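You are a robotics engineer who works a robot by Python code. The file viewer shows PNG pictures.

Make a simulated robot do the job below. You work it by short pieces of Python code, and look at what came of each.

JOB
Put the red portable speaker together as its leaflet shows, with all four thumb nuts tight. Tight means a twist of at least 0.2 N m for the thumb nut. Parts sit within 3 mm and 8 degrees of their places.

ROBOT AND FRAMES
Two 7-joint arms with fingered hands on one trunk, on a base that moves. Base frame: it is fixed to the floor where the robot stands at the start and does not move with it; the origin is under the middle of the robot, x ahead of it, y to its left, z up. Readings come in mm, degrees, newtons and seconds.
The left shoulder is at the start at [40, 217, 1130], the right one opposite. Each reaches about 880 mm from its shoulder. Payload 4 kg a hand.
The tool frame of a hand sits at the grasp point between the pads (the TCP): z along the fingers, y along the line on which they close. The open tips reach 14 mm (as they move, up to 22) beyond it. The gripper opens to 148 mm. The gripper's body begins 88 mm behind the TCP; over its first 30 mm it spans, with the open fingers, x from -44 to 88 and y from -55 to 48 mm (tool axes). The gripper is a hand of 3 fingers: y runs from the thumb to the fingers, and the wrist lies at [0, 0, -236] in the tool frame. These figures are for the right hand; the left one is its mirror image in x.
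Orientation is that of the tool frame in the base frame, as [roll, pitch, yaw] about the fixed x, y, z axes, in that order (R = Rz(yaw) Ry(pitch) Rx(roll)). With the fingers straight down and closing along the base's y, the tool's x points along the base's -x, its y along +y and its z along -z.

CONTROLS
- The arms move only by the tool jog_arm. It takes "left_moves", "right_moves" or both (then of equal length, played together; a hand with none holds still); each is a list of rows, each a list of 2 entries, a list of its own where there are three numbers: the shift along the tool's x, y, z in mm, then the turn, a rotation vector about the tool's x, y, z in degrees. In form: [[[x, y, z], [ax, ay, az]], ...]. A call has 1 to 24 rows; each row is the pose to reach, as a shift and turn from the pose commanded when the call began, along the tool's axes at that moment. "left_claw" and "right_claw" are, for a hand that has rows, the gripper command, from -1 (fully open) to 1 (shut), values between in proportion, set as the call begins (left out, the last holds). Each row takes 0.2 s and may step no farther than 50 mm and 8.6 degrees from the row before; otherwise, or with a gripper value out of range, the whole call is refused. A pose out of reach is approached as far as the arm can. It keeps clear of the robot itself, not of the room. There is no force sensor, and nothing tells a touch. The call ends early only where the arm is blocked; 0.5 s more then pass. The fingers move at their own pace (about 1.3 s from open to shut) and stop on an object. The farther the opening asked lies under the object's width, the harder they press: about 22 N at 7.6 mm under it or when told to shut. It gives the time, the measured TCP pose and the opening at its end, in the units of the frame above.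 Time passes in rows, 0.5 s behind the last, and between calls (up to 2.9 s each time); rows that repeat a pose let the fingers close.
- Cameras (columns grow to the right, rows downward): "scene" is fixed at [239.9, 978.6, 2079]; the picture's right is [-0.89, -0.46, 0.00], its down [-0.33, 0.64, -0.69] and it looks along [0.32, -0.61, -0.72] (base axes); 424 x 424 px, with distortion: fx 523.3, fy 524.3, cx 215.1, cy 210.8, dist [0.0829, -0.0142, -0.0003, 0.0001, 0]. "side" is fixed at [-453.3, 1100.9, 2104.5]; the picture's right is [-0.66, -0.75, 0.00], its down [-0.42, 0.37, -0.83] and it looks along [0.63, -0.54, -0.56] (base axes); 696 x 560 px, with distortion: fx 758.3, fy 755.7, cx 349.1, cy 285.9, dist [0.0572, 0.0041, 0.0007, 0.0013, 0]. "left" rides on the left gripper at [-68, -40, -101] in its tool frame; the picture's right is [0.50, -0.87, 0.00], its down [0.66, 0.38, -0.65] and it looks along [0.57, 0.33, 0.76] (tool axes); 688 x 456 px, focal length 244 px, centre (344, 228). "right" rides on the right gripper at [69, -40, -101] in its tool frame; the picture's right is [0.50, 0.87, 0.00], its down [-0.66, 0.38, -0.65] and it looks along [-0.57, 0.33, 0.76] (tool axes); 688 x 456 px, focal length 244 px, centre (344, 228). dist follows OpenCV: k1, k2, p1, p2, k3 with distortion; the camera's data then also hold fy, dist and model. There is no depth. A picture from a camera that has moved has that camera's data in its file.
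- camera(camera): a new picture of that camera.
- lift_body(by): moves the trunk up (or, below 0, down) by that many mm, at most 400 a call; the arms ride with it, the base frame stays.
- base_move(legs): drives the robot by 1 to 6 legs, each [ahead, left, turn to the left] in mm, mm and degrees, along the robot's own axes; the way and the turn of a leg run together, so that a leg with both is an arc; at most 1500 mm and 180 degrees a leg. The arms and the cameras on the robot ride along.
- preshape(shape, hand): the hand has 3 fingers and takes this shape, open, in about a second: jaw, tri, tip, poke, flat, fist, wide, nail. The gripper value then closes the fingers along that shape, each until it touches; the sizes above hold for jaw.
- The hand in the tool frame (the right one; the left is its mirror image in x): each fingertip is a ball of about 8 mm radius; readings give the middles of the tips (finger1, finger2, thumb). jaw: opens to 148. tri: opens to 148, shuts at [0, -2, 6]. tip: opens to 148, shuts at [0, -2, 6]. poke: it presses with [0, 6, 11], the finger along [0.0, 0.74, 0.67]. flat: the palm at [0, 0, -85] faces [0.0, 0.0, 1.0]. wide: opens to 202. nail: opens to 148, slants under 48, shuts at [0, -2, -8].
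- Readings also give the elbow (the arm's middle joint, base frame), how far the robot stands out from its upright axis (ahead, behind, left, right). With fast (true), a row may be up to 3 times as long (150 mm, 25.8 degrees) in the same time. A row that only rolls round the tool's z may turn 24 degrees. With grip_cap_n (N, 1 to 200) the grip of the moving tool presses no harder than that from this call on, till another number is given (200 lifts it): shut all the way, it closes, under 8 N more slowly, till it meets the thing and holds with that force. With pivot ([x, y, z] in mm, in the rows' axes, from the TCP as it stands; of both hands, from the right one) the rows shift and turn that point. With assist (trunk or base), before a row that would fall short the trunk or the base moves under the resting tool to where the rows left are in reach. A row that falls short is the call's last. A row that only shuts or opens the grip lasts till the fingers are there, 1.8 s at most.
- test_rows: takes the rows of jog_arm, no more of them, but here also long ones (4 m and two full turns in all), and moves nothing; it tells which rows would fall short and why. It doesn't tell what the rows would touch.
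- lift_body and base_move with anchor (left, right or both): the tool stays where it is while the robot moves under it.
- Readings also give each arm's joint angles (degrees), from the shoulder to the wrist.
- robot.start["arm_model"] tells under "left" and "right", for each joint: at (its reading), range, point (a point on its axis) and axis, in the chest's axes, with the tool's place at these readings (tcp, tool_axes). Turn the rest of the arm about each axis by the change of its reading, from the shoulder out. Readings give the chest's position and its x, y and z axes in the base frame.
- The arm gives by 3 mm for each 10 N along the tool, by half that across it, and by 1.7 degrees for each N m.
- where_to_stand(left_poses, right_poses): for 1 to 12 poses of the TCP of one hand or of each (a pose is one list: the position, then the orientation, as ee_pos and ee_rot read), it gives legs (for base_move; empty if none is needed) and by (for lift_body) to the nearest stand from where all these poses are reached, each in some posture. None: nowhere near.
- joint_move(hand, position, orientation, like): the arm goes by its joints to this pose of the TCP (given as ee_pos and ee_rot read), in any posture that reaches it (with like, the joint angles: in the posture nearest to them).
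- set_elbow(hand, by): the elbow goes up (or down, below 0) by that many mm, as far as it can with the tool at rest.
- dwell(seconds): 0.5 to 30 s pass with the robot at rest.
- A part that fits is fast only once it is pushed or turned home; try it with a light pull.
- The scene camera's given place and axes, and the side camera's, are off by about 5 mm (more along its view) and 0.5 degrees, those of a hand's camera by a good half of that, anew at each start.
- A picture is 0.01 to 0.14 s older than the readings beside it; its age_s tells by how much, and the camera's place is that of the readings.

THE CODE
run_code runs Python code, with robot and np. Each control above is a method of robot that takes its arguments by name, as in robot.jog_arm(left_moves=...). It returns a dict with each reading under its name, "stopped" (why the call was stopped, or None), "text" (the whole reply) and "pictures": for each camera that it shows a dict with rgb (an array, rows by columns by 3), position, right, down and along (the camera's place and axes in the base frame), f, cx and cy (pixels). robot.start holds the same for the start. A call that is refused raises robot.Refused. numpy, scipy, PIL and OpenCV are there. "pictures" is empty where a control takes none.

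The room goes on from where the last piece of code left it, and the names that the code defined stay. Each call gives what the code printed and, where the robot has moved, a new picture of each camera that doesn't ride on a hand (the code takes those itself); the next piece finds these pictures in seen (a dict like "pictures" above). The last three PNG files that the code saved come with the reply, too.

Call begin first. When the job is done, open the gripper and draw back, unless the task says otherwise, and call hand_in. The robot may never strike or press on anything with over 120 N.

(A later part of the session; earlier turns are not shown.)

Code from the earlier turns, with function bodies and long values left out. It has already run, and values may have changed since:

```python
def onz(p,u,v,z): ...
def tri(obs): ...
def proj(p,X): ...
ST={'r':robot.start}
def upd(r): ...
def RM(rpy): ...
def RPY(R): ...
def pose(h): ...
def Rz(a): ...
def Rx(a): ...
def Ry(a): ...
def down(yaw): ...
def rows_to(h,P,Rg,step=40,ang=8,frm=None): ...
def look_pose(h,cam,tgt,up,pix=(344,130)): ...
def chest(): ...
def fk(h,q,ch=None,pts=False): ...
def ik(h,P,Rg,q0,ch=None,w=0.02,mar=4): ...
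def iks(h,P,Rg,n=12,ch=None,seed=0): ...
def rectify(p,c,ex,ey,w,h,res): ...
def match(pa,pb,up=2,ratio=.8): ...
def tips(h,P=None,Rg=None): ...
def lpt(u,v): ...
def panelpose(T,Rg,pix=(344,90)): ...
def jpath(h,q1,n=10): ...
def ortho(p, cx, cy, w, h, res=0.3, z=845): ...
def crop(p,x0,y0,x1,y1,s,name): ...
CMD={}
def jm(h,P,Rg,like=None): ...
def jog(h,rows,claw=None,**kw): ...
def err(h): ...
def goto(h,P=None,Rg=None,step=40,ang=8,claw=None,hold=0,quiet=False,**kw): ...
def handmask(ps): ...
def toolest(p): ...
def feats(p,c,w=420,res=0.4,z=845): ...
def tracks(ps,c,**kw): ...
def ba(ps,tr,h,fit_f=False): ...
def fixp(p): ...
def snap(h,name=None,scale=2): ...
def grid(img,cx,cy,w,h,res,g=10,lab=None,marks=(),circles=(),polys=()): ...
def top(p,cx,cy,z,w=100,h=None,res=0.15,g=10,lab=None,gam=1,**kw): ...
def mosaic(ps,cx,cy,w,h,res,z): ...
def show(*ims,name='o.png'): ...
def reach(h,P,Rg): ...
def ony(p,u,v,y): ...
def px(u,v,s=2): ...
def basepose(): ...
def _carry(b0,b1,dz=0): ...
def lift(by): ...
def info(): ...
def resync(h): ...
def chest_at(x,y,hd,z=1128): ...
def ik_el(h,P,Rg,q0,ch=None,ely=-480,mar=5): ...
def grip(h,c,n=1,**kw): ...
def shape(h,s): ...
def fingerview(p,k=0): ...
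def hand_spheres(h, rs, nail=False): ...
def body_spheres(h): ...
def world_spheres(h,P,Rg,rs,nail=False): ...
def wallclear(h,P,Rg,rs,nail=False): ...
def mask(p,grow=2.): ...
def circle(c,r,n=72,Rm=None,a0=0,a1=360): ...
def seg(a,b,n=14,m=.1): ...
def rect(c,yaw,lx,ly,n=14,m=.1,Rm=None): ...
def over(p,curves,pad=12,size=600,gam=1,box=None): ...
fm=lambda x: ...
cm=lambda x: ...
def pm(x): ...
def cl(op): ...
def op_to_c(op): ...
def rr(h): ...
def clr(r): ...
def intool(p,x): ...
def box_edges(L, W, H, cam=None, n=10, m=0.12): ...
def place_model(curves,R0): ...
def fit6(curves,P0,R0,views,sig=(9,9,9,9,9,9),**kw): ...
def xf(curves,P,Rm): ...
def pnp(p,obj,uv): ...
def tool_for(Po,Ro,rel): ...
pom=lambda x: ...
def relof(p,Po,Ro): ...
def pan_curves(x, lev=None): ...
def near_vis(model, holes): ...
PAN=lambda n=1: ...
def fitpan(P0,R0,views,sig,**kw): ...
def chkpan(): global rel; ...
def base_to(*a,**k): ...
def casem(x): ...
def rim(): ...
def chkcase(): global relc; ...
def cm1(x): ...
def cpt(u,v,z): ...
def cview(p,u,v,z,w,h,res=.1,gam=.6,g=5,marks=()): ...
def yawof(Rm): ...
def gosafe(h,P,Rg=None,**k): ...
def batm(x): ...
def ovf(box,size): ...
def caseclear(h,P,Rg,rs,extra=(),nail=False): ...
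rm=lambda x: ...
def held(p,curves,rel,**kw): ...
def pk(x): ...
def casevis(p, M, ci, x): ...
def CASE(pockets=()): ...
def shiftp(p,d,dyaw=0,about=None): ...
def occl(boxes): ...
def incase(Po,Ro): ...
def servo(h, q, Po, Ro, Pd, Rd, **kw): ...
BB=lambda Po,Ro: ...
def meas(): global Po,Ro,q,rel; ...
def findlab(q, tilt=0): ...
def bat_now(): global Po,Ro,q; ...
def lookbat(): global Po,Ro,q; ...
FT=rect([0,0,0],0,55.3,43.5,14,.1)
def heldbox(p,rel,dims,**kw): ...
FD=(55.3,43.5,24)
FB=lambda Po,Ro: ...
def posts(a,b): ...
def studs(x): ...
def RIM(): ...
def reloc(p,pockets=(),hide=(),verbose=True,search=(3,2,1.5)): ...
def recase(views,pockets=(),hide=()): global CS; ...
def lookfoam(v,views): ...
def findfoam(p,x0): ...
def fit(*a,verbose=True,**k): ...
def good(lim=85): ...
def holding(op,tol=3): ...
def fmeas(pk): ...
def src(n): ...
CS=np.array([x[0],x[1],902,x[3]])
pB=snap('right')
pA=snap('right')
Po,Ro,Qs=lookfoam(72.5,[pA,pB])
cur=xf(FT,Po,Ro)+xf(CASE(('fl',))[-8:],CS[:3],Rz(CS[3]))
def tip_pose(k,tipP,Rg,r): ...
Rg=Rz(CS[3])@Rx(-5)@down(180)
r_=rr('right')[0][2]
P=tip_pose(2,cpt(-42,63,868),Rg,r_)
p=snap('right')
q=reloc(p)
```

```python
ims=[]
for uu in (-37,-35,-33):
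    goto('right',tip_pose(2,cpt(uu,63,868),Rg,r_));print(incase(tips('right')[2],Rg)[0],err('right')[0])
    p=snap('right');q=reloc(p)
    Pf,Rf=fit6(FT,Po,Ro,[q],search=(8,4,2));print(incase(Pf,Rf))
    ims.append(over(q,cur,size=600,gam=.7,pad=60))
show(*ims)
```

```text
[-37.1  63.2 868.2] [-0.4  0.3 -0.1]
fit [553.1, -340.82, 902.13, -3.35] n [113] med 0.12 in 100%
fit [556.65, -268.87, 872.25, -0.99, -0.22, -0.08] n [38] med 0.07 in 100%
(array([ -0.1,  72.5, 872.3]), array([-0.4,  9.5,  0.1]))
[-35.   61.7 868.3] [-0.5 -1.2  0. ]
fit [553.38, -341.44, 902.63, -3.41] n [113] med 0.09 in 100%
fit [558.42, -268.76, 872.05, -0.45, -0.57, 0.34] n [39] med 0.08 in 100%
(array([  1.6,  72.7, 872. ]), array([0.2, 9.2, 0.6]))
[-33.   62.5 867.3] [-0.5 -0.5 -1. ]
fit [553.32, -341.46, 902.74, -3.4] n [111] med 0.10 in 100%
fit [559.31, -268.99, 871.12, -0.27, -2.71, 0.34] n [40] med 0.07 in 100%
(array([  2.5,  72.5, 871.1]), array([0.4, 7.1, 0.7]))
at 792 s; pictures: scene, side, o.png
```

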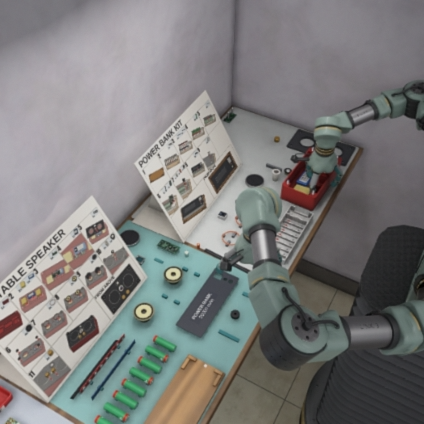

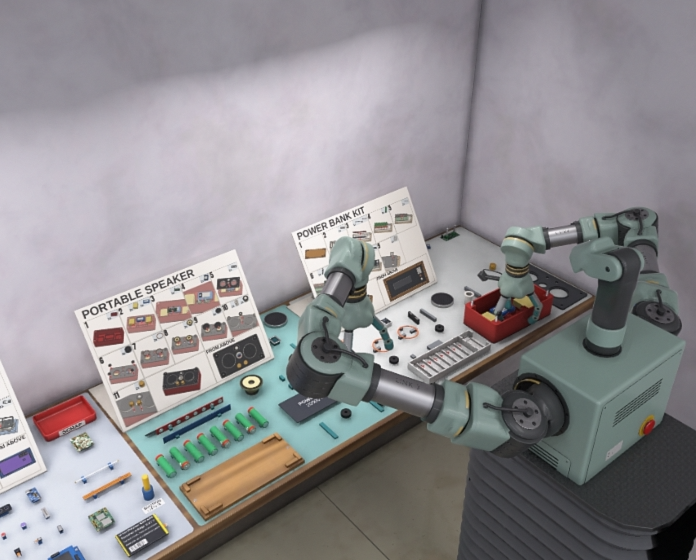

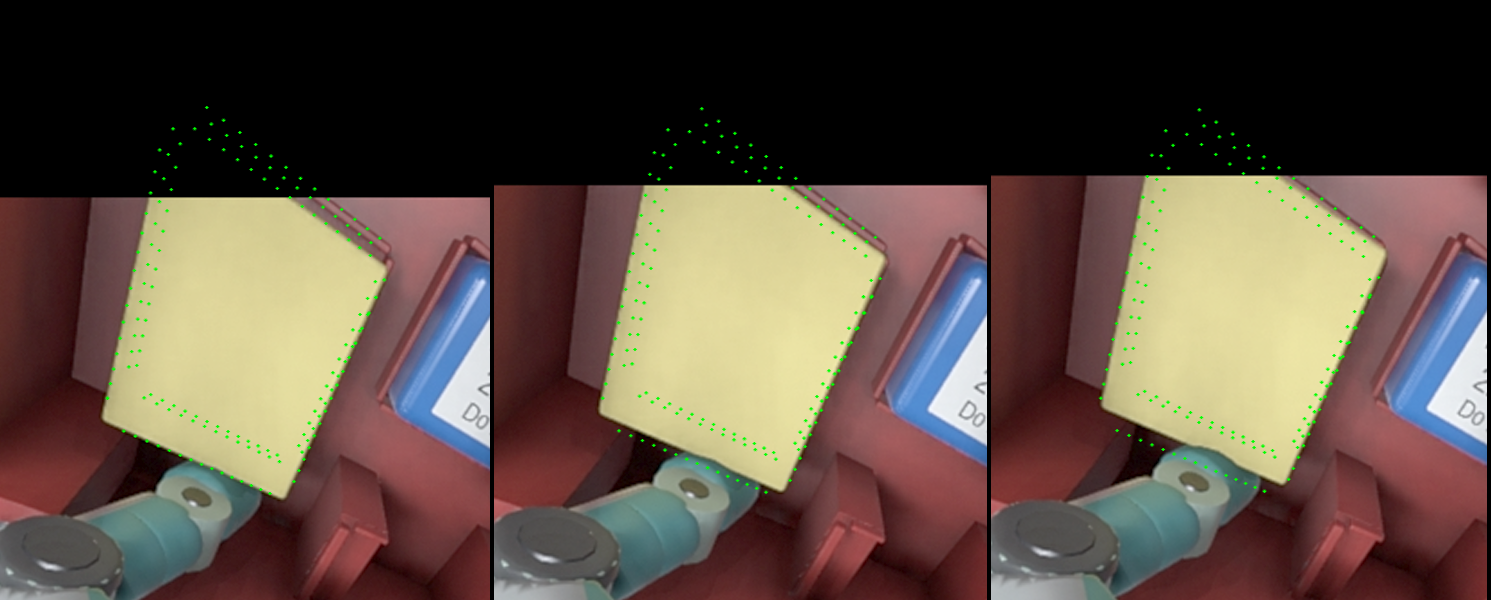

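```python
ims=[]
for uu,zz in ((-32,867.5),(-40,868)):
    goto('right',tip_pose(2,cpt(uu,63,zz),Rg,r_));print(incase(tips('right')[2],Rg)[0],err('right')[0])
    p=snap('right');q=reloc(p)
    Pf,Rf=fit6(FT,Pf,Rf,[q],search=(8,4,2));print(incase(Pf,Rf))
    ims.append(over(q,xf(FT,Pf,Rf),size=600,gam=.7,pad=60))
show(*ims)
```

```text
[-32.3  63.1 867.6] [-0.7  0.1 -0.2]
fit [553.18, -341.4, 902.36, -3.46] n [115] med 0.10 in 99%
fit [560.06, -269.01, 871.45, 1.97, 1.2, -0.72] n [40] med 0.06 in 100%
(array([  3.3,  72.5, 871.5]), array([2.4, 8.4, 0.2]))
[-41.1  61.6 868.2] [-1.6 -1.3 -0.1]
fit [553.8, -341.88, 902.23, -3.39] n [108] med 0.13 in 99%
fit [557.56, -268.67, 868.27, -3.29, -7.36, 0.13] n [41] med 0.07 in 100%
(array([  0.8,  72.7, 868.3]), array([-0.5,  0.8,  0.1]))
at 794 s; pictures: scene, side, o.png
```

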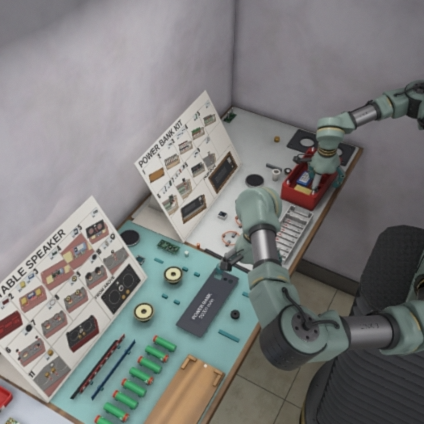

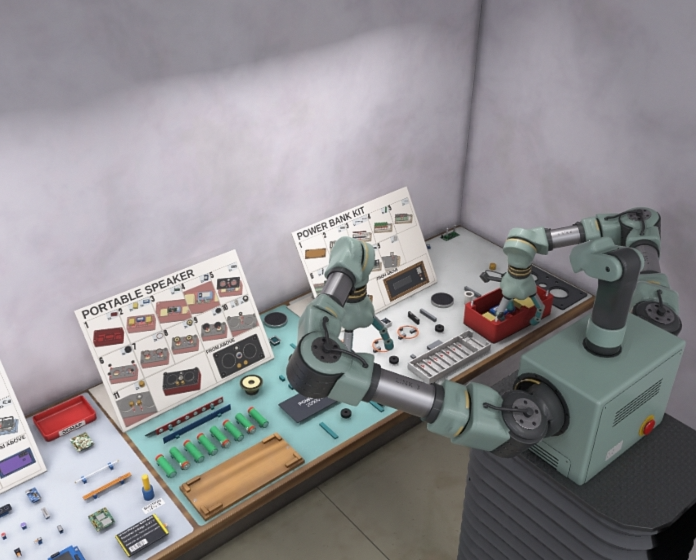

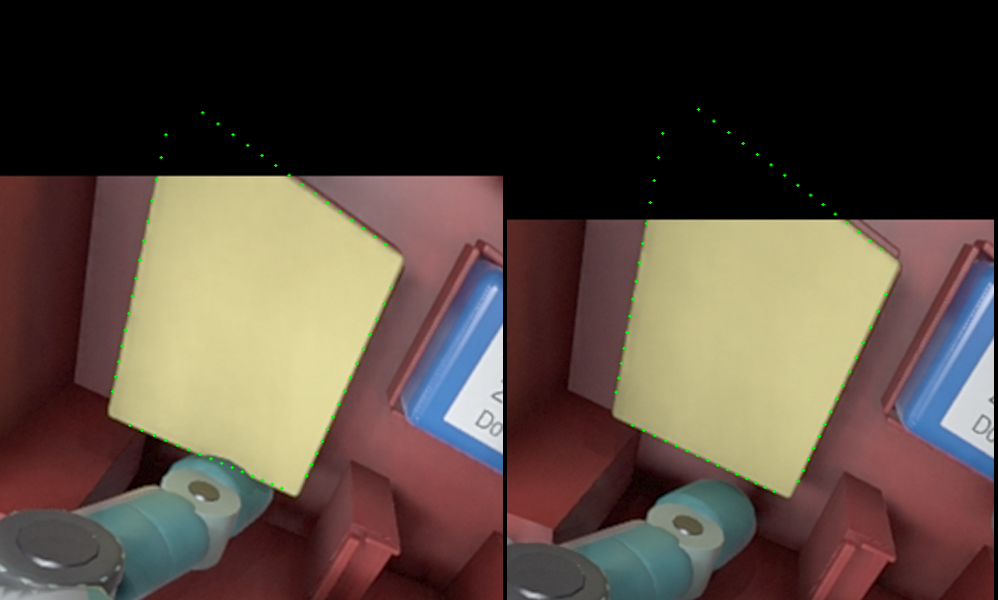

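```python
goto('right',CMD['right'][0]+[0,0,65],step=15)
gosafe('right',cpt(0,10,950),down(150),claw=clr(70));grip('right',clr(70))
pA=snap('right');recase([pA]);print(CS)
gosafe('right',cpt(-25,0,940),down(147),claw=clr(70))
pC=snap('right')
gosafe('right',cpt(-20,-10,940),down(90))
pD=snap('right')
gosafe('right',cpt(-20,10,940),down(210))
pE=snap('right')
Qs=[reloc(p) for p in (pA,pC,pD,pE)]
for v in (72.5,-72.5):
    Pf,Rf=fit6(FT,cpt(0,v,868.5),Rz(CS[3]),Qs,search=(6,3,2));print(incase(Pf,Rf))
show(*[cview(q,-36,0,881,100,60,res=.11) for q in Qs[:2]],name='a.png')
show(*[cview(q,-36,0,881,100,60,res=.11) for q in Qs[2:]],name='b.png')
```

```text
fit [552.59, -341.21, 902.45, -3.4] n [152] med 0.11 in 99%
[ 552.6 -341.2  902.    -3.4]
fit [552.59, -341.21, 902.45, -3.4] n [152] med 0.11 in 99%
fit [553.23, -341.44, 901.88, -3.43] n [142] med 0.15 in 99%
fit [553.16, -341.17, 902.29, -3.36] n [134] med 0.10 in 99%
fit [552.59, -342.03, 901.63, -3.33] n [134] med 0.11 in 99%
fit [557.69, -268.82, 868.4, 0.88, 1.24, 0.22] n [52, 47, 56, 47] med 0.10 in 100%
(array([  0.8,  72.6, 868.4]), array([0.8, 1.3, 0.2]))
fit [548.8, -413.38, 868.19, -1.11, 1.53, 0.18] n [45, 48, 47, 56] med 0.12 in 100%
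(array([  0.5, -72.3, 868.2]), array([-1.2,  1.5,  0.2]))
at 804 s; pictures: scene, side, a.png, b.png
```

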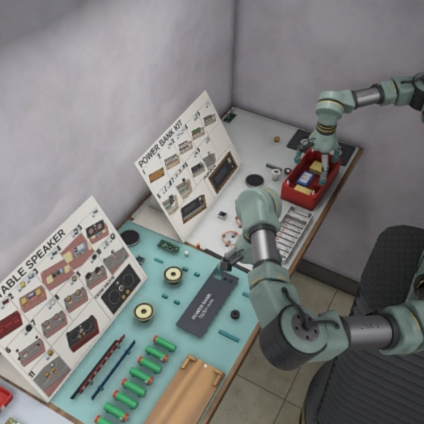

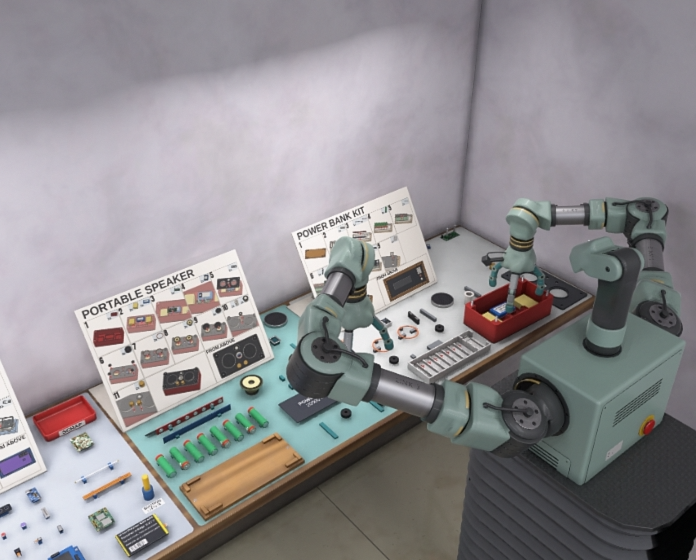

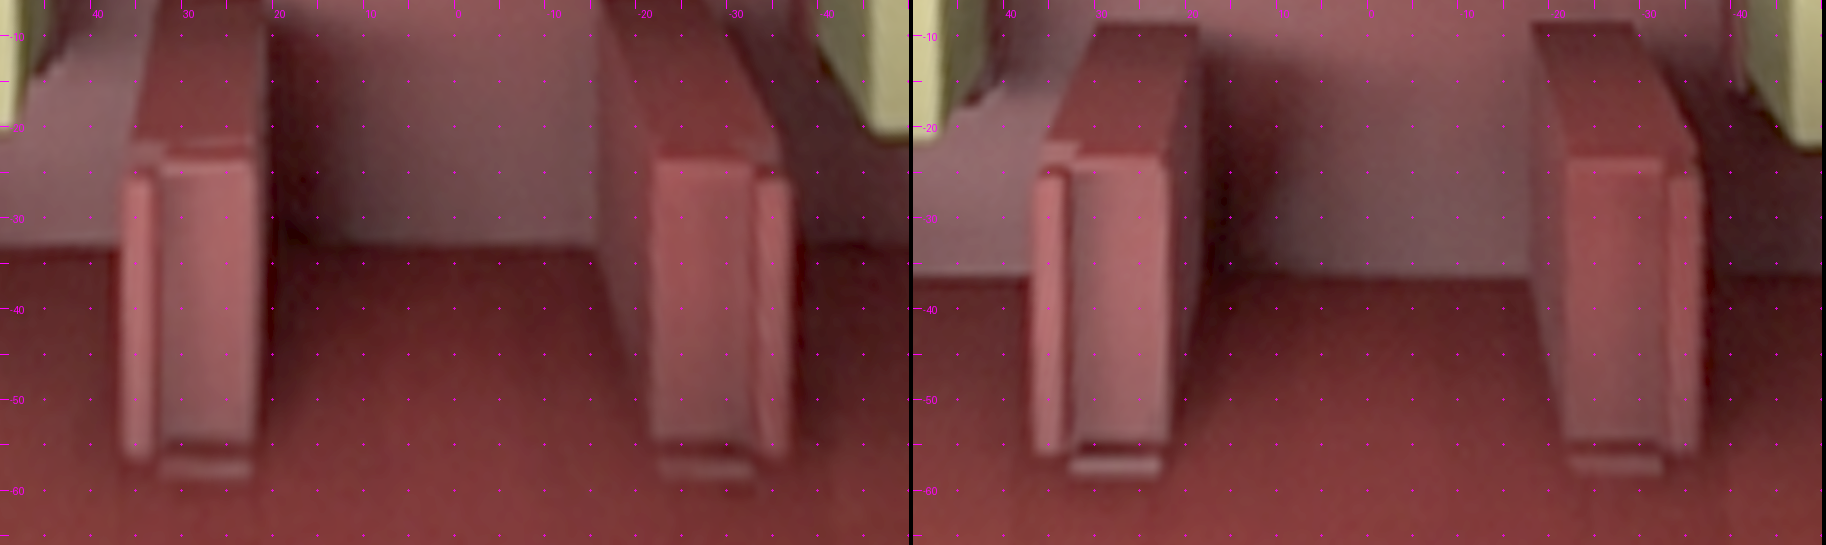

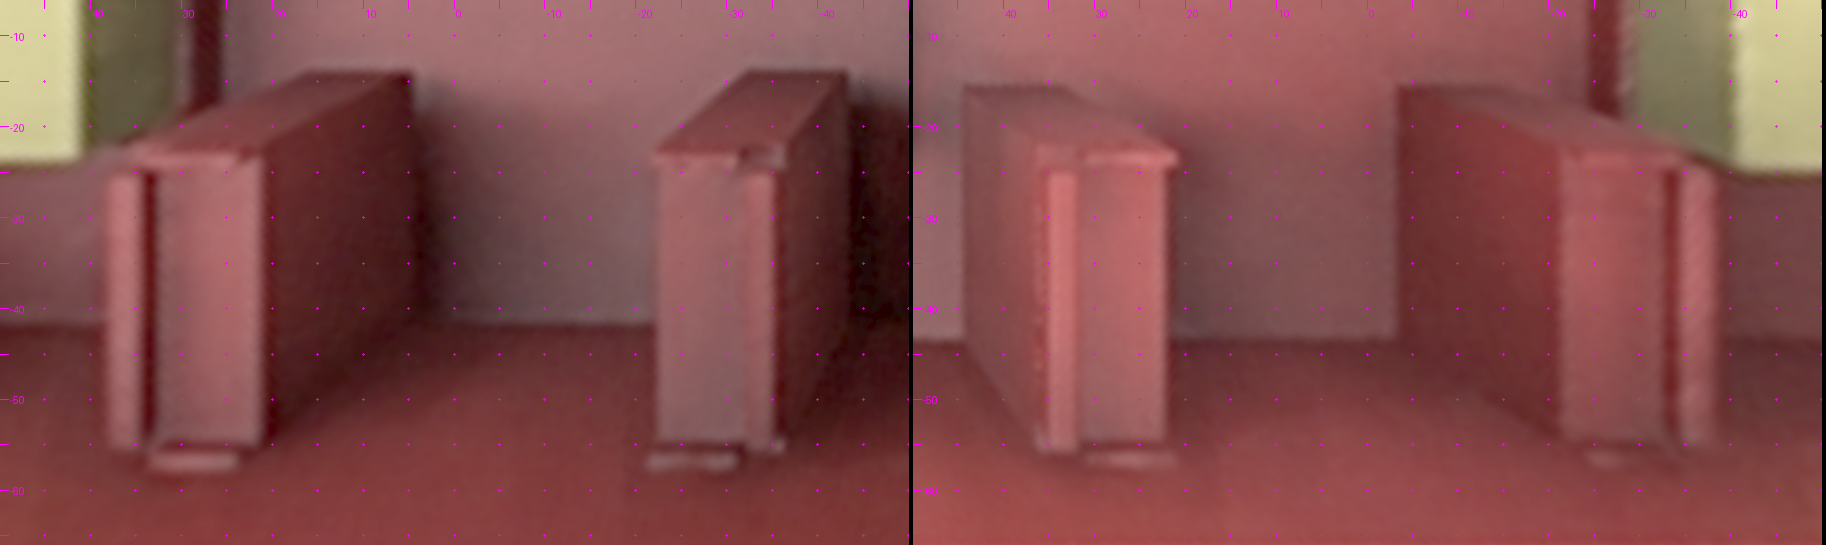

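```python
q0=np.array(ST['r']['right_joint angles']);print(q0)
for b in [(215,-100,15),(220,-130,25),(205,-141,35),(225,-150,20)]:
  for z in (1130,1050):
    ch=chest_at(*b,z)
    for P in ([967,-538,878],[967,-450,855]):
      for tilt,yaw in ((0,-90),(15,-90),(20,-60)):
        Rg=Ry(-tilt)@down(yaw)
        qq=q0.copy();qq[6]=150
        r=ik_el('right',np.array(P,float),Rg,qq,ch,ely=-500)
        print(b,z,P,tilt,yaw,r[0].tolist(),r[1],r[2].tolist())
```

```text
[ 110.7   57.1 -112.3  101.1 -111.1  100.4 -110.7]
(215, -100, 15) 1130 [967, -538, 878] 0 -90 [90.0, 39.0, -113.0, 11.0, -96.0, 92.0, 138.0] 32.2 [653.0, -423.0, 1120.0]
(215, -100, 15) 1130 [967, -538, 878] 15 -90 [87.0, 46.0, -92.0, 21.0, -110.0, 86.0, 144.0] 0.0 [638.0, -459.0, 1118.0]
(215, -100, 15) 1130 [967, -538, 878] 20 -60 [91.0, 54.0, -103.0, 40.0, -101.0, 74.0, 129.0] 0.0 [610.0, -507.0, 1129.0]
(215, -100, 15) 1130 [967, -450, 855] 0 -90 [87.0, 32.0, -108.0, 11.0, -100.0, 95.0, 144.0] 17.9 [666.0, -380.0, 1108.0]
(215, -100, 15) 1130 [967, -450, 855] 15 -90 [81.0, 49.0, -80.0, 45.0, -125.0, 87.0, 166.0] 0.0 [628.0, -475.0, 1095.0]
(215, -100, 15) 1130 [967, -450, 855] 20 -60 [81.0, 53.0, -85.0, 55.0, -121.0, 79.0, 146.0] 0.0 [612.0, -501.0, 1099.0]
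(215, -100, 15) 1050 [967, -538, 878] 0 -90 [99.0, 39.0, -116.0, 11.0, -100.0, 101.0, 134.0] 33.6 [652.0, -423.0, 1084.0]
(215, -100, 15) 1050 [967, -538, 878] 15 -90 [97.0, 44.0, -97.0, 16.0, -112.0, 96.0, 138.0] 0.1 [642.0, -447.0, 1083.0]
(215, -100, 15) 1050 [967, -538, 878] 20 -60 [98.0, 54.0, -98.0, 39.0, -111.0, 87.0, 124.0] 0.0 [609.0, -506.0, 1083.0]
(215, -100, 15) 1050 [967, -450, 855] 0 -90 [96.0, 32.0, -111.0, 11.0, -105.0, 105.0, 140.0] 17.8 [666.0, -380.0, 1073.0]
(215, -100, 15) 1050 [967, -450, 855] 15 -90 [92.0, 49.0, -87.0, 46.0, -124.0, 95.0, 163.0] 0.0 [629.0, -477.0, 1063.0]
(215, -100, 15) 1050 [967, -450, 855] 20 -60 [92.0, 54.0, -90.0, 56.0, -122.0, 88.0, 142.0] 0.0 [612.0, -503.0, 1062.0]
(220, -130, 25) 1130 [967, -538, 878] 0 -90 [90.0, 50.0, -108.0, 11.0, -104.0, 101.0, 134.0] 9.0 [691.0, -436.0, 1121.0]
(220, -130, 25) 1130 [967, -538, 878] 15 -90 [113.0, 65.0, -142.0, 52.0, -82.0, 67.0, 166.0] 0.2 [636.0, -529.0, 1177.0]
(220, -130, 25) 1130 [967, -538, 878] 20 -60 [116.0, 69.0, -142.0, 61.0, -88.0, 61.0, 144.0] 0.2 [618.0, -551.0, 1176.0]
(220, -130, 25) 1130 [967, -450, 855] 0 -90 [87.0, 51.0, -95.0, 30.0, -116.0, 102.0, 153.0] 0.0 [689.0, -440.0, 1114.0]
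(220, -130, 25) 1130 [967, -450, 855] 15 -90 [53.0, 58.0, -30.0, 64.0, -159.0, 110.0, 161.0] 0.0 [638.0, -506.0, 1028.0]
(220, -130, 25) 1130 [967, -450, 855] 20 -60 [114.0, 64.0, -142.0, 71.0, -94.0, 55.0, 164.0] 0.1 [639.0, -525.0, 1182.0]
(220, -130, 25) 1050 [967, -538, 878] 0 -90 [100.0, 49.0, -115.0, 11.0, -108.0, 111.0, 130.0] 10.6 [689.0, -435.0, 1086.0]
(220, -130, 25) 1050 [967, -538, 878] 15 -90 [123.0, 64.0, -142.0, 51.0, -90.0, 80.0, 162.0] 0.2 [628.0, -531.0, 1128.0]
(220, -130, 25) 1050 [967, -538, 878] 20 -60 [127.0, 69.0, -142.0, 60.0, -95.0, 74.0, 139.0] 0.2 [609.0, -554.0, 1124.0]
(220, -130, 25) 1050 [967, -450, 855] 0 -90 [97.0, 51.0, -101.0, 30.0, -119.0, 112.0, 148.0] 0.0 [688.0, -440.0, 1079.0]
(220, -130, 25) 1050 [967, -450, 855] 15 -90 [66.0, 61.0, -40.0, 65.0, -159.0, 119.0, 158.0] 0.0 [647.0, -511.0, 996.0]
(220, -130, 25) 1050 [967, -450, 855] 20 -60 [125.0, 64.0, -142.0, 72.0, -98.0, 68.0, 158.0] 0.1 [625.0, -533.0, 1132.0]
(205, -141, 35) 1130 [967, -538, 878] 0 -90 [89.0, 62.0, -104.0, 11.0, -108.0, 103.0, 132.0] 4.2 [701.0, -432.0, 1121.0]
(205, -141, 35) 1130 [967, -538, 878] 15 -90 [123.0, 80.0, -142.0, 56.0, -97.0, 74.0, 167.0] 0.2 [632.0, -541.0, 1157.0]
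(205, -141, 35) 1130 [967, -538, 878] 20 -60 [90.0, 87.0, -97.0, 64.0, -112.0, 76.0, 141.0] 0.2 [610.0, -564.0, 1128.0]
(205, -141, 35) 1130 [967, -450, 855] 0 -90 [84.0, 66.0, -90.0, 39.0, -119.0, 102.0, 156.0] 0.0 [689.0, -458.0, 1114.0]
(205, -141, 35) 1130 [967, -450, 855] 15 -90 [33.0, 67.0, -9.0, 68.0, -159.0, 111.0, 161.0] 0.0 [639.0, -508.0, 1023.0]
(205, -141, 35) 1130 [967, -450, 855] 20 -60 [122.0, 80.0, -142.0, 75.0, -107.0, 64.0, 163.0] 0.2 [634.0, -538.0, 1156.0]
(205, -141, 35) 1050 [967, -538, 878] 0 -90 [103.0, 61.0, -111.0, 11.0, -117.0, 114.0, 127.0] 5.9 [699.0, -431.0, 1086.0]
(205, -141, 35) 1050 [967, -538, 878] 15 -90 [54.0, 76.0, -21.0, 55.0, -159.0, 119.0, 143.0] 0.1 [642.0, -528.0, 1016.0]
(205, -141, 35) 1050 [967, -538, 878] 20 -60 [35.0, 76.0, -1.0, 63.0, -159.0, 116.0, 117.0] 0.1 [626.0, -541.0, 997.0]
(205, -141, 35) 1050 [967, -450, 855] 0 -90 [99.0, 66.0, -99.0, 39.0, -125.0, 114.0, 151.0] 0.0 [688.0, -458.0, 1076.0]
(205, -141, 35) 1050 [967, -450, 855] 15 -90 [48.0, 72.0, -21.0, 69.0, -159.0, 120.0, 157.0] 0.0 [649.0, -513.0, 992.0]
(205, -141, 35) 1050 [967, -450, 855] 20 -60 [37.0, 72.0, -9.0, 75.0, -159.0, 116.0, 132.0] 0.1 [636.0, -525.0, 977.0]
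(225, -150, 20) 1130 [967, -538, 878] 0 -90 [89.0, 42.0, -106.0, 11.0, -105.0, 101.0, 137.0] 9.3 [685.0, -449.0, 1121.0]
(225, -150, 20) 1130 [967, -538, 878] 15 -90 [89.0, 62.0, -95.0, 52.0, -114.0, 84.0, 167.0] 0.3 [629.0, -559.0, 1126.0]
(225, -150, 20) 1130 [967, -538, 878] 20 -60 [113.0, 60.0, -142.0, 61.0, -83.0, 58.0, 148.0] 0.3 [622.0, -561.0, 1187.0]
(225, -150, 20) 1130 [967, -450, 855] 0 -90 [87.0, 40.0, -97.0, 24.0, -115.0, 102.0, 152.0] 0.0 [689.0, -437.0, 1113.0]
(225, -150, 20) 1130 [967, -450, 855] 15 -90 [60.0, 51.0, -39.0, 63.0, -159.0, 109.0, 164.0] 0.1 [640.0, -518.0, 1031.0]
(225, -150, 20) 1130 [967, -450, 855] 20 -60 [111.0, 54.0, -142.0, 70.0, -89.0, 53.0, 167.0] 0.1 [644.0, -528.0, 1191.0]
(225, -150, 20) 1050 [967, -538, 878] 0 -90 [99.0, 42.0, -115.0, 11.0, -107.0, 110.0, 133.0] 10.9 [684.0, -449.0, 1086.0]
(225, -150, 20) 1050 [967, -538, 878] 15 -90 [119.0, 55.0, -142.0, 52.0, -83.0, 77.0, 165.0] 0.2 [629.0, -541.0, 1139.0]
(225, -150, 20) 1050 [967, -538, 878] 20 -60 [123.0, 60.0, -142.0, 60.0, -88.0, 70.0, 143.0] 0.3 [611.0, -564.0, 1140.0]
(225, -150, 20) 1050 [967, -450, 855] 0 -90 [96.0, 40.0, -102.0, 24.0, -118.0, 112.0, 147.0] 0.0 [688.0, -438.0, 1079.0]
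(225, -150, 20) 1050 [967, -450, 855] 15 -90 [72.0, 53.0, -47.0, 63.0, -159.0, 118.0, 160.0] 0.1 [649.0, -522.0, 999.0]
(225, -150, 20) 1050 [967, -450, 855] 20 -60 [120.0, 54.0, -142.0, 71.0, -91.0, 64.0, 161.0] 0.2 [630.0, -535.0, 1147.0]
at 804 s; pictures: none, as the robot has not moved
```

```python
goto('right',[520,-335,1020],claw=clr(45))
gosafe('right',[520,-335,1020],down(-10));info()
base_to(215,-108,18);info()
```

```text
left [496.8, 276.3, 1076.7] [179.0, 0.1, -81.0] q [120.5, 49.3, -99.6, 107.4, -107.7, 120.7, 26.4] el [332.4, 498.3, 1265.9] open 147.6
right [519.5, -334.9, 1019.6] [-179.7, -0.1, 170.0] q [105.7, 59.3, -89.9, 100.6, -125.2, 127.5, 96.1] el [293.4, -493.5, 1199.6] open 74.3
[54.7, 27.4, -0.9] [544.0, 276.0, 545.0, 583.0] [60.7, 26.5, 1139.8]
base [ 221.9 -105.7   18.2] out [546.0, 276.0, 543.0, 585.0] err [-1.8 -2.   0. ] [-4.9 -2.8 -0.3]
left [555.2, 271.6, 1075.4] [179.1, 0.2, -62.1] q [120.4, 49.0, -99.6, 107.0, -107.7, 120.6, 26.3] el [328.0, 426.3, 1266.4] open 147.6
right [774.0, -298.3, 1019.7] [-180.0, -0.2, -171.0] q [105.5, 59.2, -89.8, 100.6, -125.1, 127.4, 96.1] el [608.4, -519.9, 1195.7] open 74.3
[221.7, -105.6, 18.2] [544.0, 276.0, 544.0, 583.0] [223.0, -104.5, 1137.3]
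at 816 s; pictures: scene, side
```

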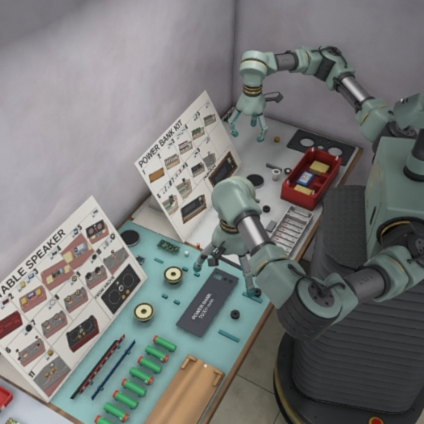

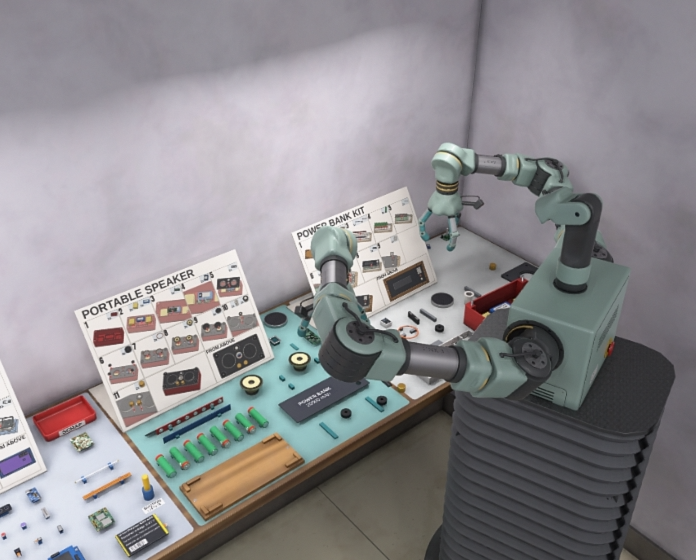

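```python
resync('left');resync('right')
gosafe('right',[820,-350,1020],down(-15),seg=35);print(ST['r']['right_elbow'])
gosafe('right',[860,-420,1000],Ry(-10)@down(-30),seg=40);print(ST['r']['right_elbow'])
gosafe('right',[905,-480,930],Ry(-15)@down(-45),seg=40);info()
p1=snap('right','a')
```

```text
[605.2, -527.5, 1193.6]
elbow near wall [589.4, -549.4, 1174.9]
Traceback (most recent call last):
  File "code119", line 4, in <module>
    gosafe('right',[860,-420,1000],Ry(-10)@down(-30),seg=40);print(ST['r']['right_elbow'])
    ~~~~~~^^^^^^^^^^^^^^^^^^^^^^^^^^^^^^^^^^^^^^^^^^^^^^^^^^
  File "code64", line 12, in gosafe
    if not _gs(h,P,Rg,**k): raise RuntimeError('gosafe failed')
                            ^^^^^^^^^^^^^^^^^^^^^^^^^^^^^^^^^^^
RuntimeError: gosafe failed
at 822 s; pictures: scene, side
```

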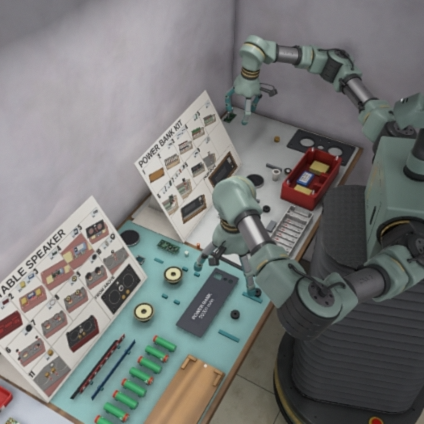

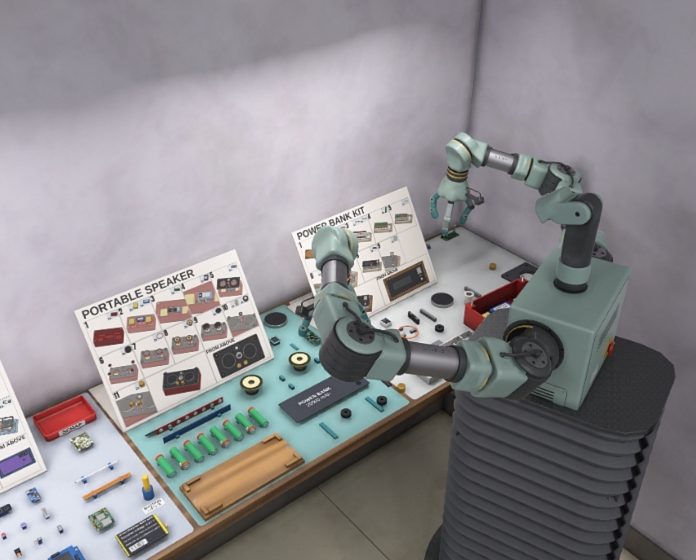

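```python
info()
P,Rg=CMD['right']
goto('right',P+[30,0,-20]);print(ST['r']['right_elbow'])
goto('right',P+[50,-10,-50]);print(ST['r']['right_elbow']);info()
```

```text
left [554.8, 272.8, 1075.0] [179.1, 0.2, -62.1] q [120.3, 49.1, -99.5, 107.3, -107.6, 120.6, 26.7] el [327.3, 428.7, 1269.5] open 147.6
right [847.9, -397.5, 1007.2] [176.7, 5.9, 154.9] q [101.4, 65.4, -86.8, 86.6, -131.9, 121.6, 112.2] el [589.4, -549.4, 1174.9] open 74.3
[221.7, -105.7, 18.2] [580.0, 276.0, 543.0, 601.0] [223.1, -105.3, 1137.3]
[604.0, -535.2, 1168.9]
[612.7, -523.8, 1155.8]
left [555.0, 272.9, 1074.8] [179.1, 0.3, -62.1] q [120.4, 49.1, -99.5, 107.4, -107.6, 120.6, 26.8] el [327.3, 428.7, 1269.5] open 147.6
right [896.3, -409.4, 957.7] [176.8, 5.9, 155.0] q [94.1, 60.7, -85.7, 73.2, -130.2, 112.3, 108.6] el [612.7, -523.8, 1155.8] open 74.3
[221.8, -105.6, 18.2] [623.0, 276.0, 543.0, 589.0] [223.8, -104.9, 1137.3]
at 823 s; pictures: scene, side
```

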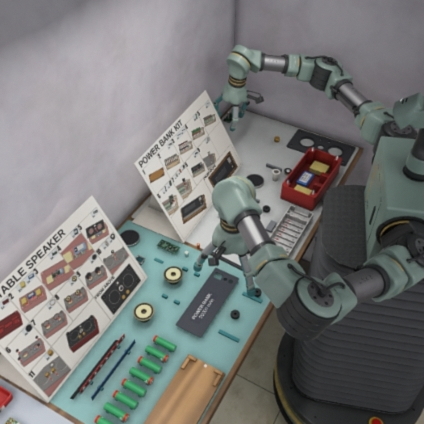

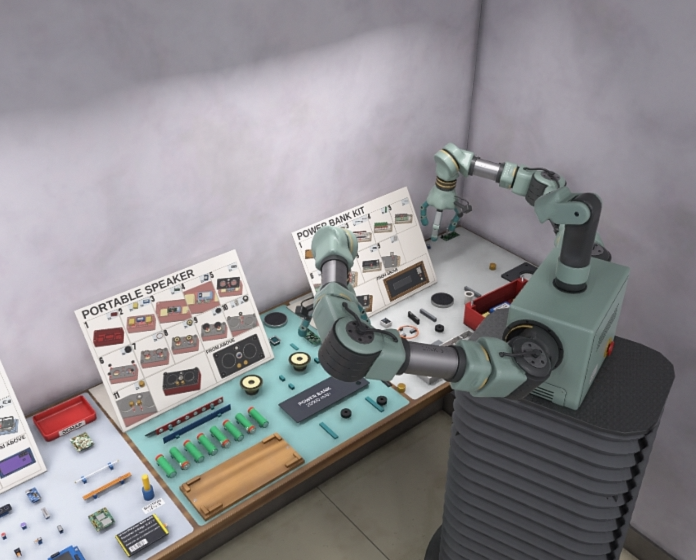

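```python
r=upd(robot.set_elbow(hand='right',by=35));print(r['text'][:200]);info()
print(wallclear('right',[925,-445,890],Ry(-8)@down(-40),45))
gosafe('right',[925,-445,890],Ry(-8)@down(-40),seg=30,ymin=-540);info()
p1=snap('right','a')
```

```text
clock: 824.5
left_ee_pos: [554.8, 273.2, 1074.9]
left_ee_rot: [179.1, 0.2, -62.1]
left_opening: 147.6
left_shape: jaw
left_fingertips: [[-71.2, 41.1, 6.6], [71.7, 40.6, 6.4], [0.4, -82.4, 6.3]]
left_j
left [554.8, 273.2, 1074.9] [179.1, 0.2, -62.1] q [120.9, 48.9, -99.5, 106.9, -107.5, 121.1, 26.2] el [327.6, 424.9, 1264.8] open 147.6
right [896.3, -406.7, 959.8] [176.7, 5.9, 154.9] q [107.9, 59.7, -108.2, 73.0, -115.1, 101.1, 113.8] el [608.6, -523.3, 1188.2] open 74.3
[221.7, -105.6, 18.2] [623.0, 276.0, 542.0, 588.0] [222.5, -105.5, 1133.5]
{'right': np.float64(117.0), 'back': np.float64(8.4), 'table': np.float64(31.0)}
left [555.0, 272.9, 1074.9] [179.1, 0.2, -62.1] q [120.9, 48.9, -99.5, 106.9, -107.5, 121.1, 26.2] el [327.6, 424.9, 1264.8] open 147.6
right [924.6, -444.6, 891.0] [175.0, 6.0, 139.9] q [96.9, 58.7, -104.5, 62.3, -112.8, 91.3, 124.2] el [621.7, -512.7, 1152.5] open 74.3
[221.7, -105.6, 18.2] [633.0, 276.0, 542.0, 594.0] [222.7, -105.7, 1133.6]
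at 827 s; pictures: scene, side, a.png
```

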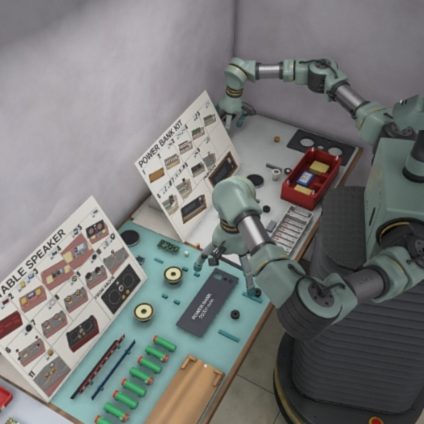

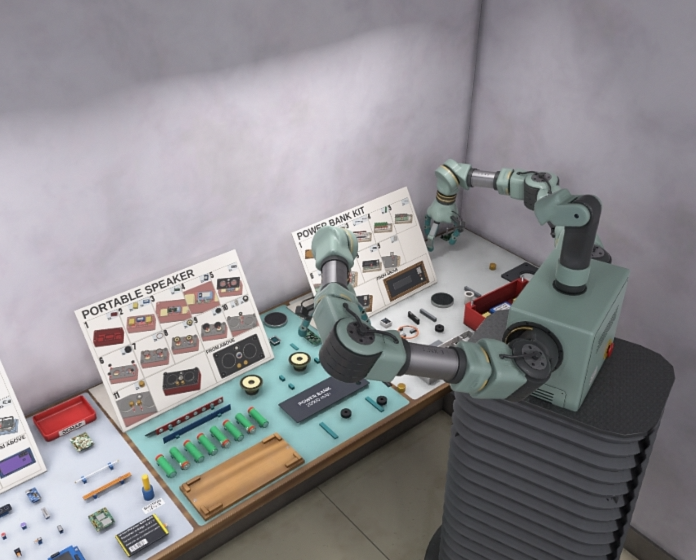

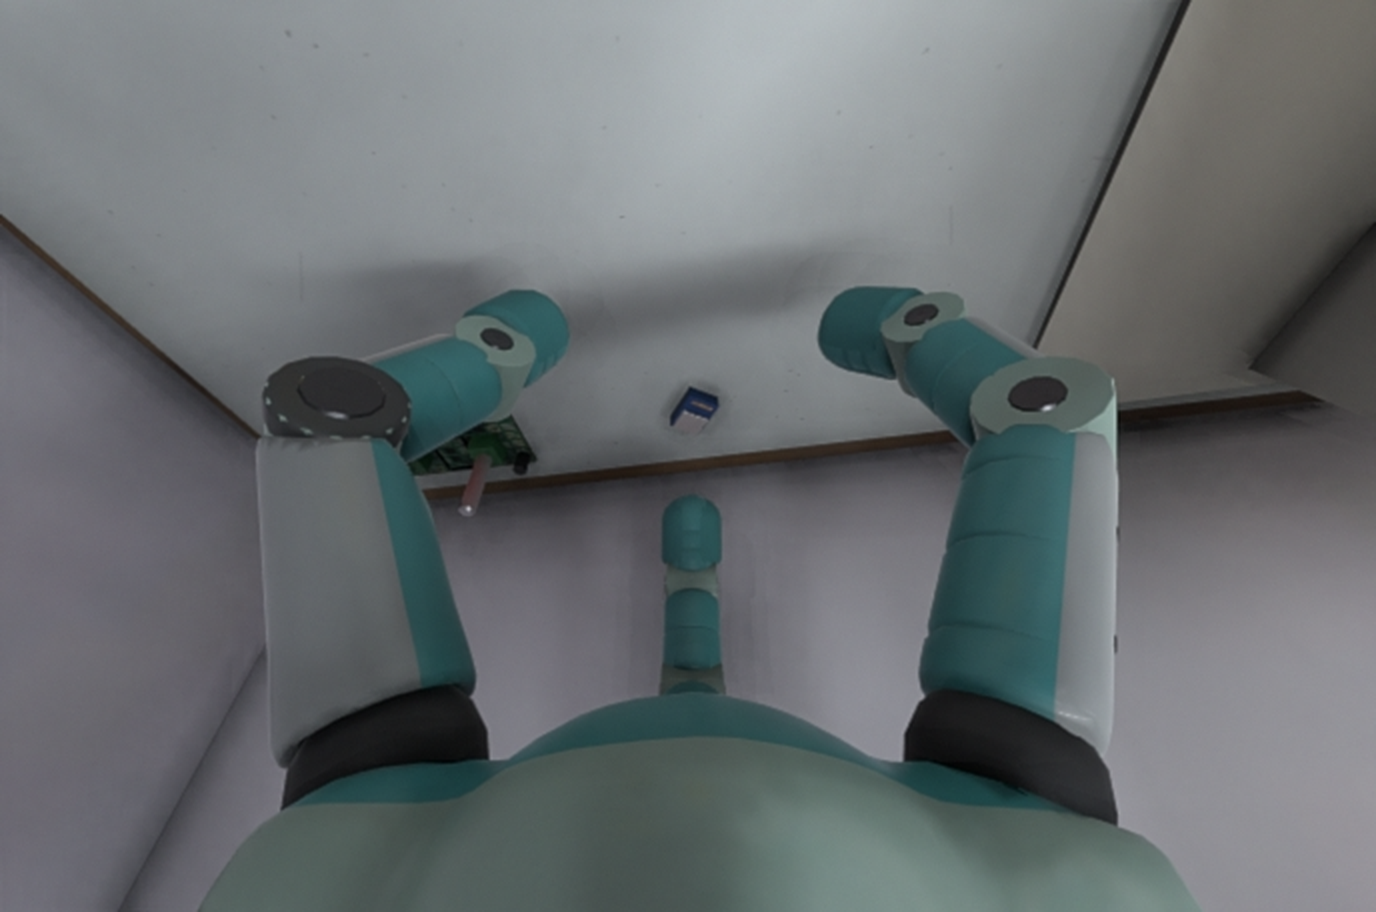

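```python
R15=Ry(-15)@down(-90)
for P in ([950,-455,885],[955,-520,912],[960,-538,900],[967,-538,878]):
    print(P,wallclear('right',P,R15,32),wallclear('right',P,R15,20))
gosafe('right',[935,-470,895],Ry(-10)@down(-70),seg=30,ymin=-540,claw=clr(32));info()
gosafe('right',[950,-480,895],Ry(-13)@down(-90),seg=30,ymin=-540);info()
p2=snap('right','a')
gosafe('right',[957,-535,905],R15,seg=30,ymin=-540);info()
p3=snap('right','b')
```

```text
[950, -455, 885] {'right': np.float64(107.0), 'back': np.float64(22.8), 'table': np.float64(21.9)} {'right': np.float64(107.0), 'back': np.float64(23.5), 'table': np.float64(25.0)}
[955, -520, 912] {'right': np.float64(42.0), 'back': np.float64(17.8), 'table': np.float64(48.9)} {'right': np.float64(42.0), 'back': np.float64(18.5), 'table': np.float64(52.0)}
[960, -538, 900] {'right': np.float64(24.0), 'back': np.float64(12.8), 'table': np.float64(36.9)} {'right': np.float64(24.0), 'back': np.float64(13.5), 'table': np.float64(40.0)}
[967, -538, 878] {'right': np.float64(24.0), 'back': np.float64(5.8), 'table': np.float64(14.9)} {'right': np.float64(24.0), 'back': np.float64(6.5), 'table': np.float64(18.0)}
left [554.8, 272.9, 1075.0] [179.1, 0.2, -62.1] q [120.9, 48.9, -99.5, 106.9, -107.5, 121.1, 26.2] el [327.6, 424.9, 1264.8] open 147.6
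right [934.7, -468.8, 896.2] [170.4, 3.4, 109.6] q [95.1, 59.8, -100.8, 58.8, -114.3, 90.8, 150.2] el [613.2, -521.1, 1149.1] open 45.7
[221.7, -105.6, 18.2] [607.0, 276.0, 542.0, 630.0] [222.4, -105.8, 1133.6]
left [554.8, 272.9, 1074.9] [179.1, 0.2, -62.1] q [120.9, 48.9, -99.5, 106.9, -107.5, 121.1, 26.2] el [327.6, 424.9, 1264.8] open 147.6
right [949.6, -478.9, 895.6] [167.2, -0.2, 90.1] q [93.0, 59.6, -97.4, 55.8, -115.0, 88.2, 168.6] el [616.4, -520.7, 1142.0] open 47.3
[221.7, -105.6, 18.2] [630.0, 276.0, 542.0, 650.0] [222.5, -105.8, 1133.6]
left [554.9, 272.4, 1075.1] [179.1, 0.3, -62.1] q [120.9, 48.9, -99.5, 106.9, -107.5, 121.1, 26.2] el [327.6, 424.9, 1264.8] open 147.6
right [956.2, -535.2, 903.5] [165.4, -0.1, 90.2] q [92.9, 60.5, -96.3, 46.2, -112.7, 87.4, 158.0] el [615.2, -523.6, 1141.1] open 47.3
[221.7, -105.6, 18.2] [617.0, 276.0, 542.0, 704.0] [222.8, -105.3, 1135.2]
at 831 s; pictures: scene, side, a.png, b.png
```

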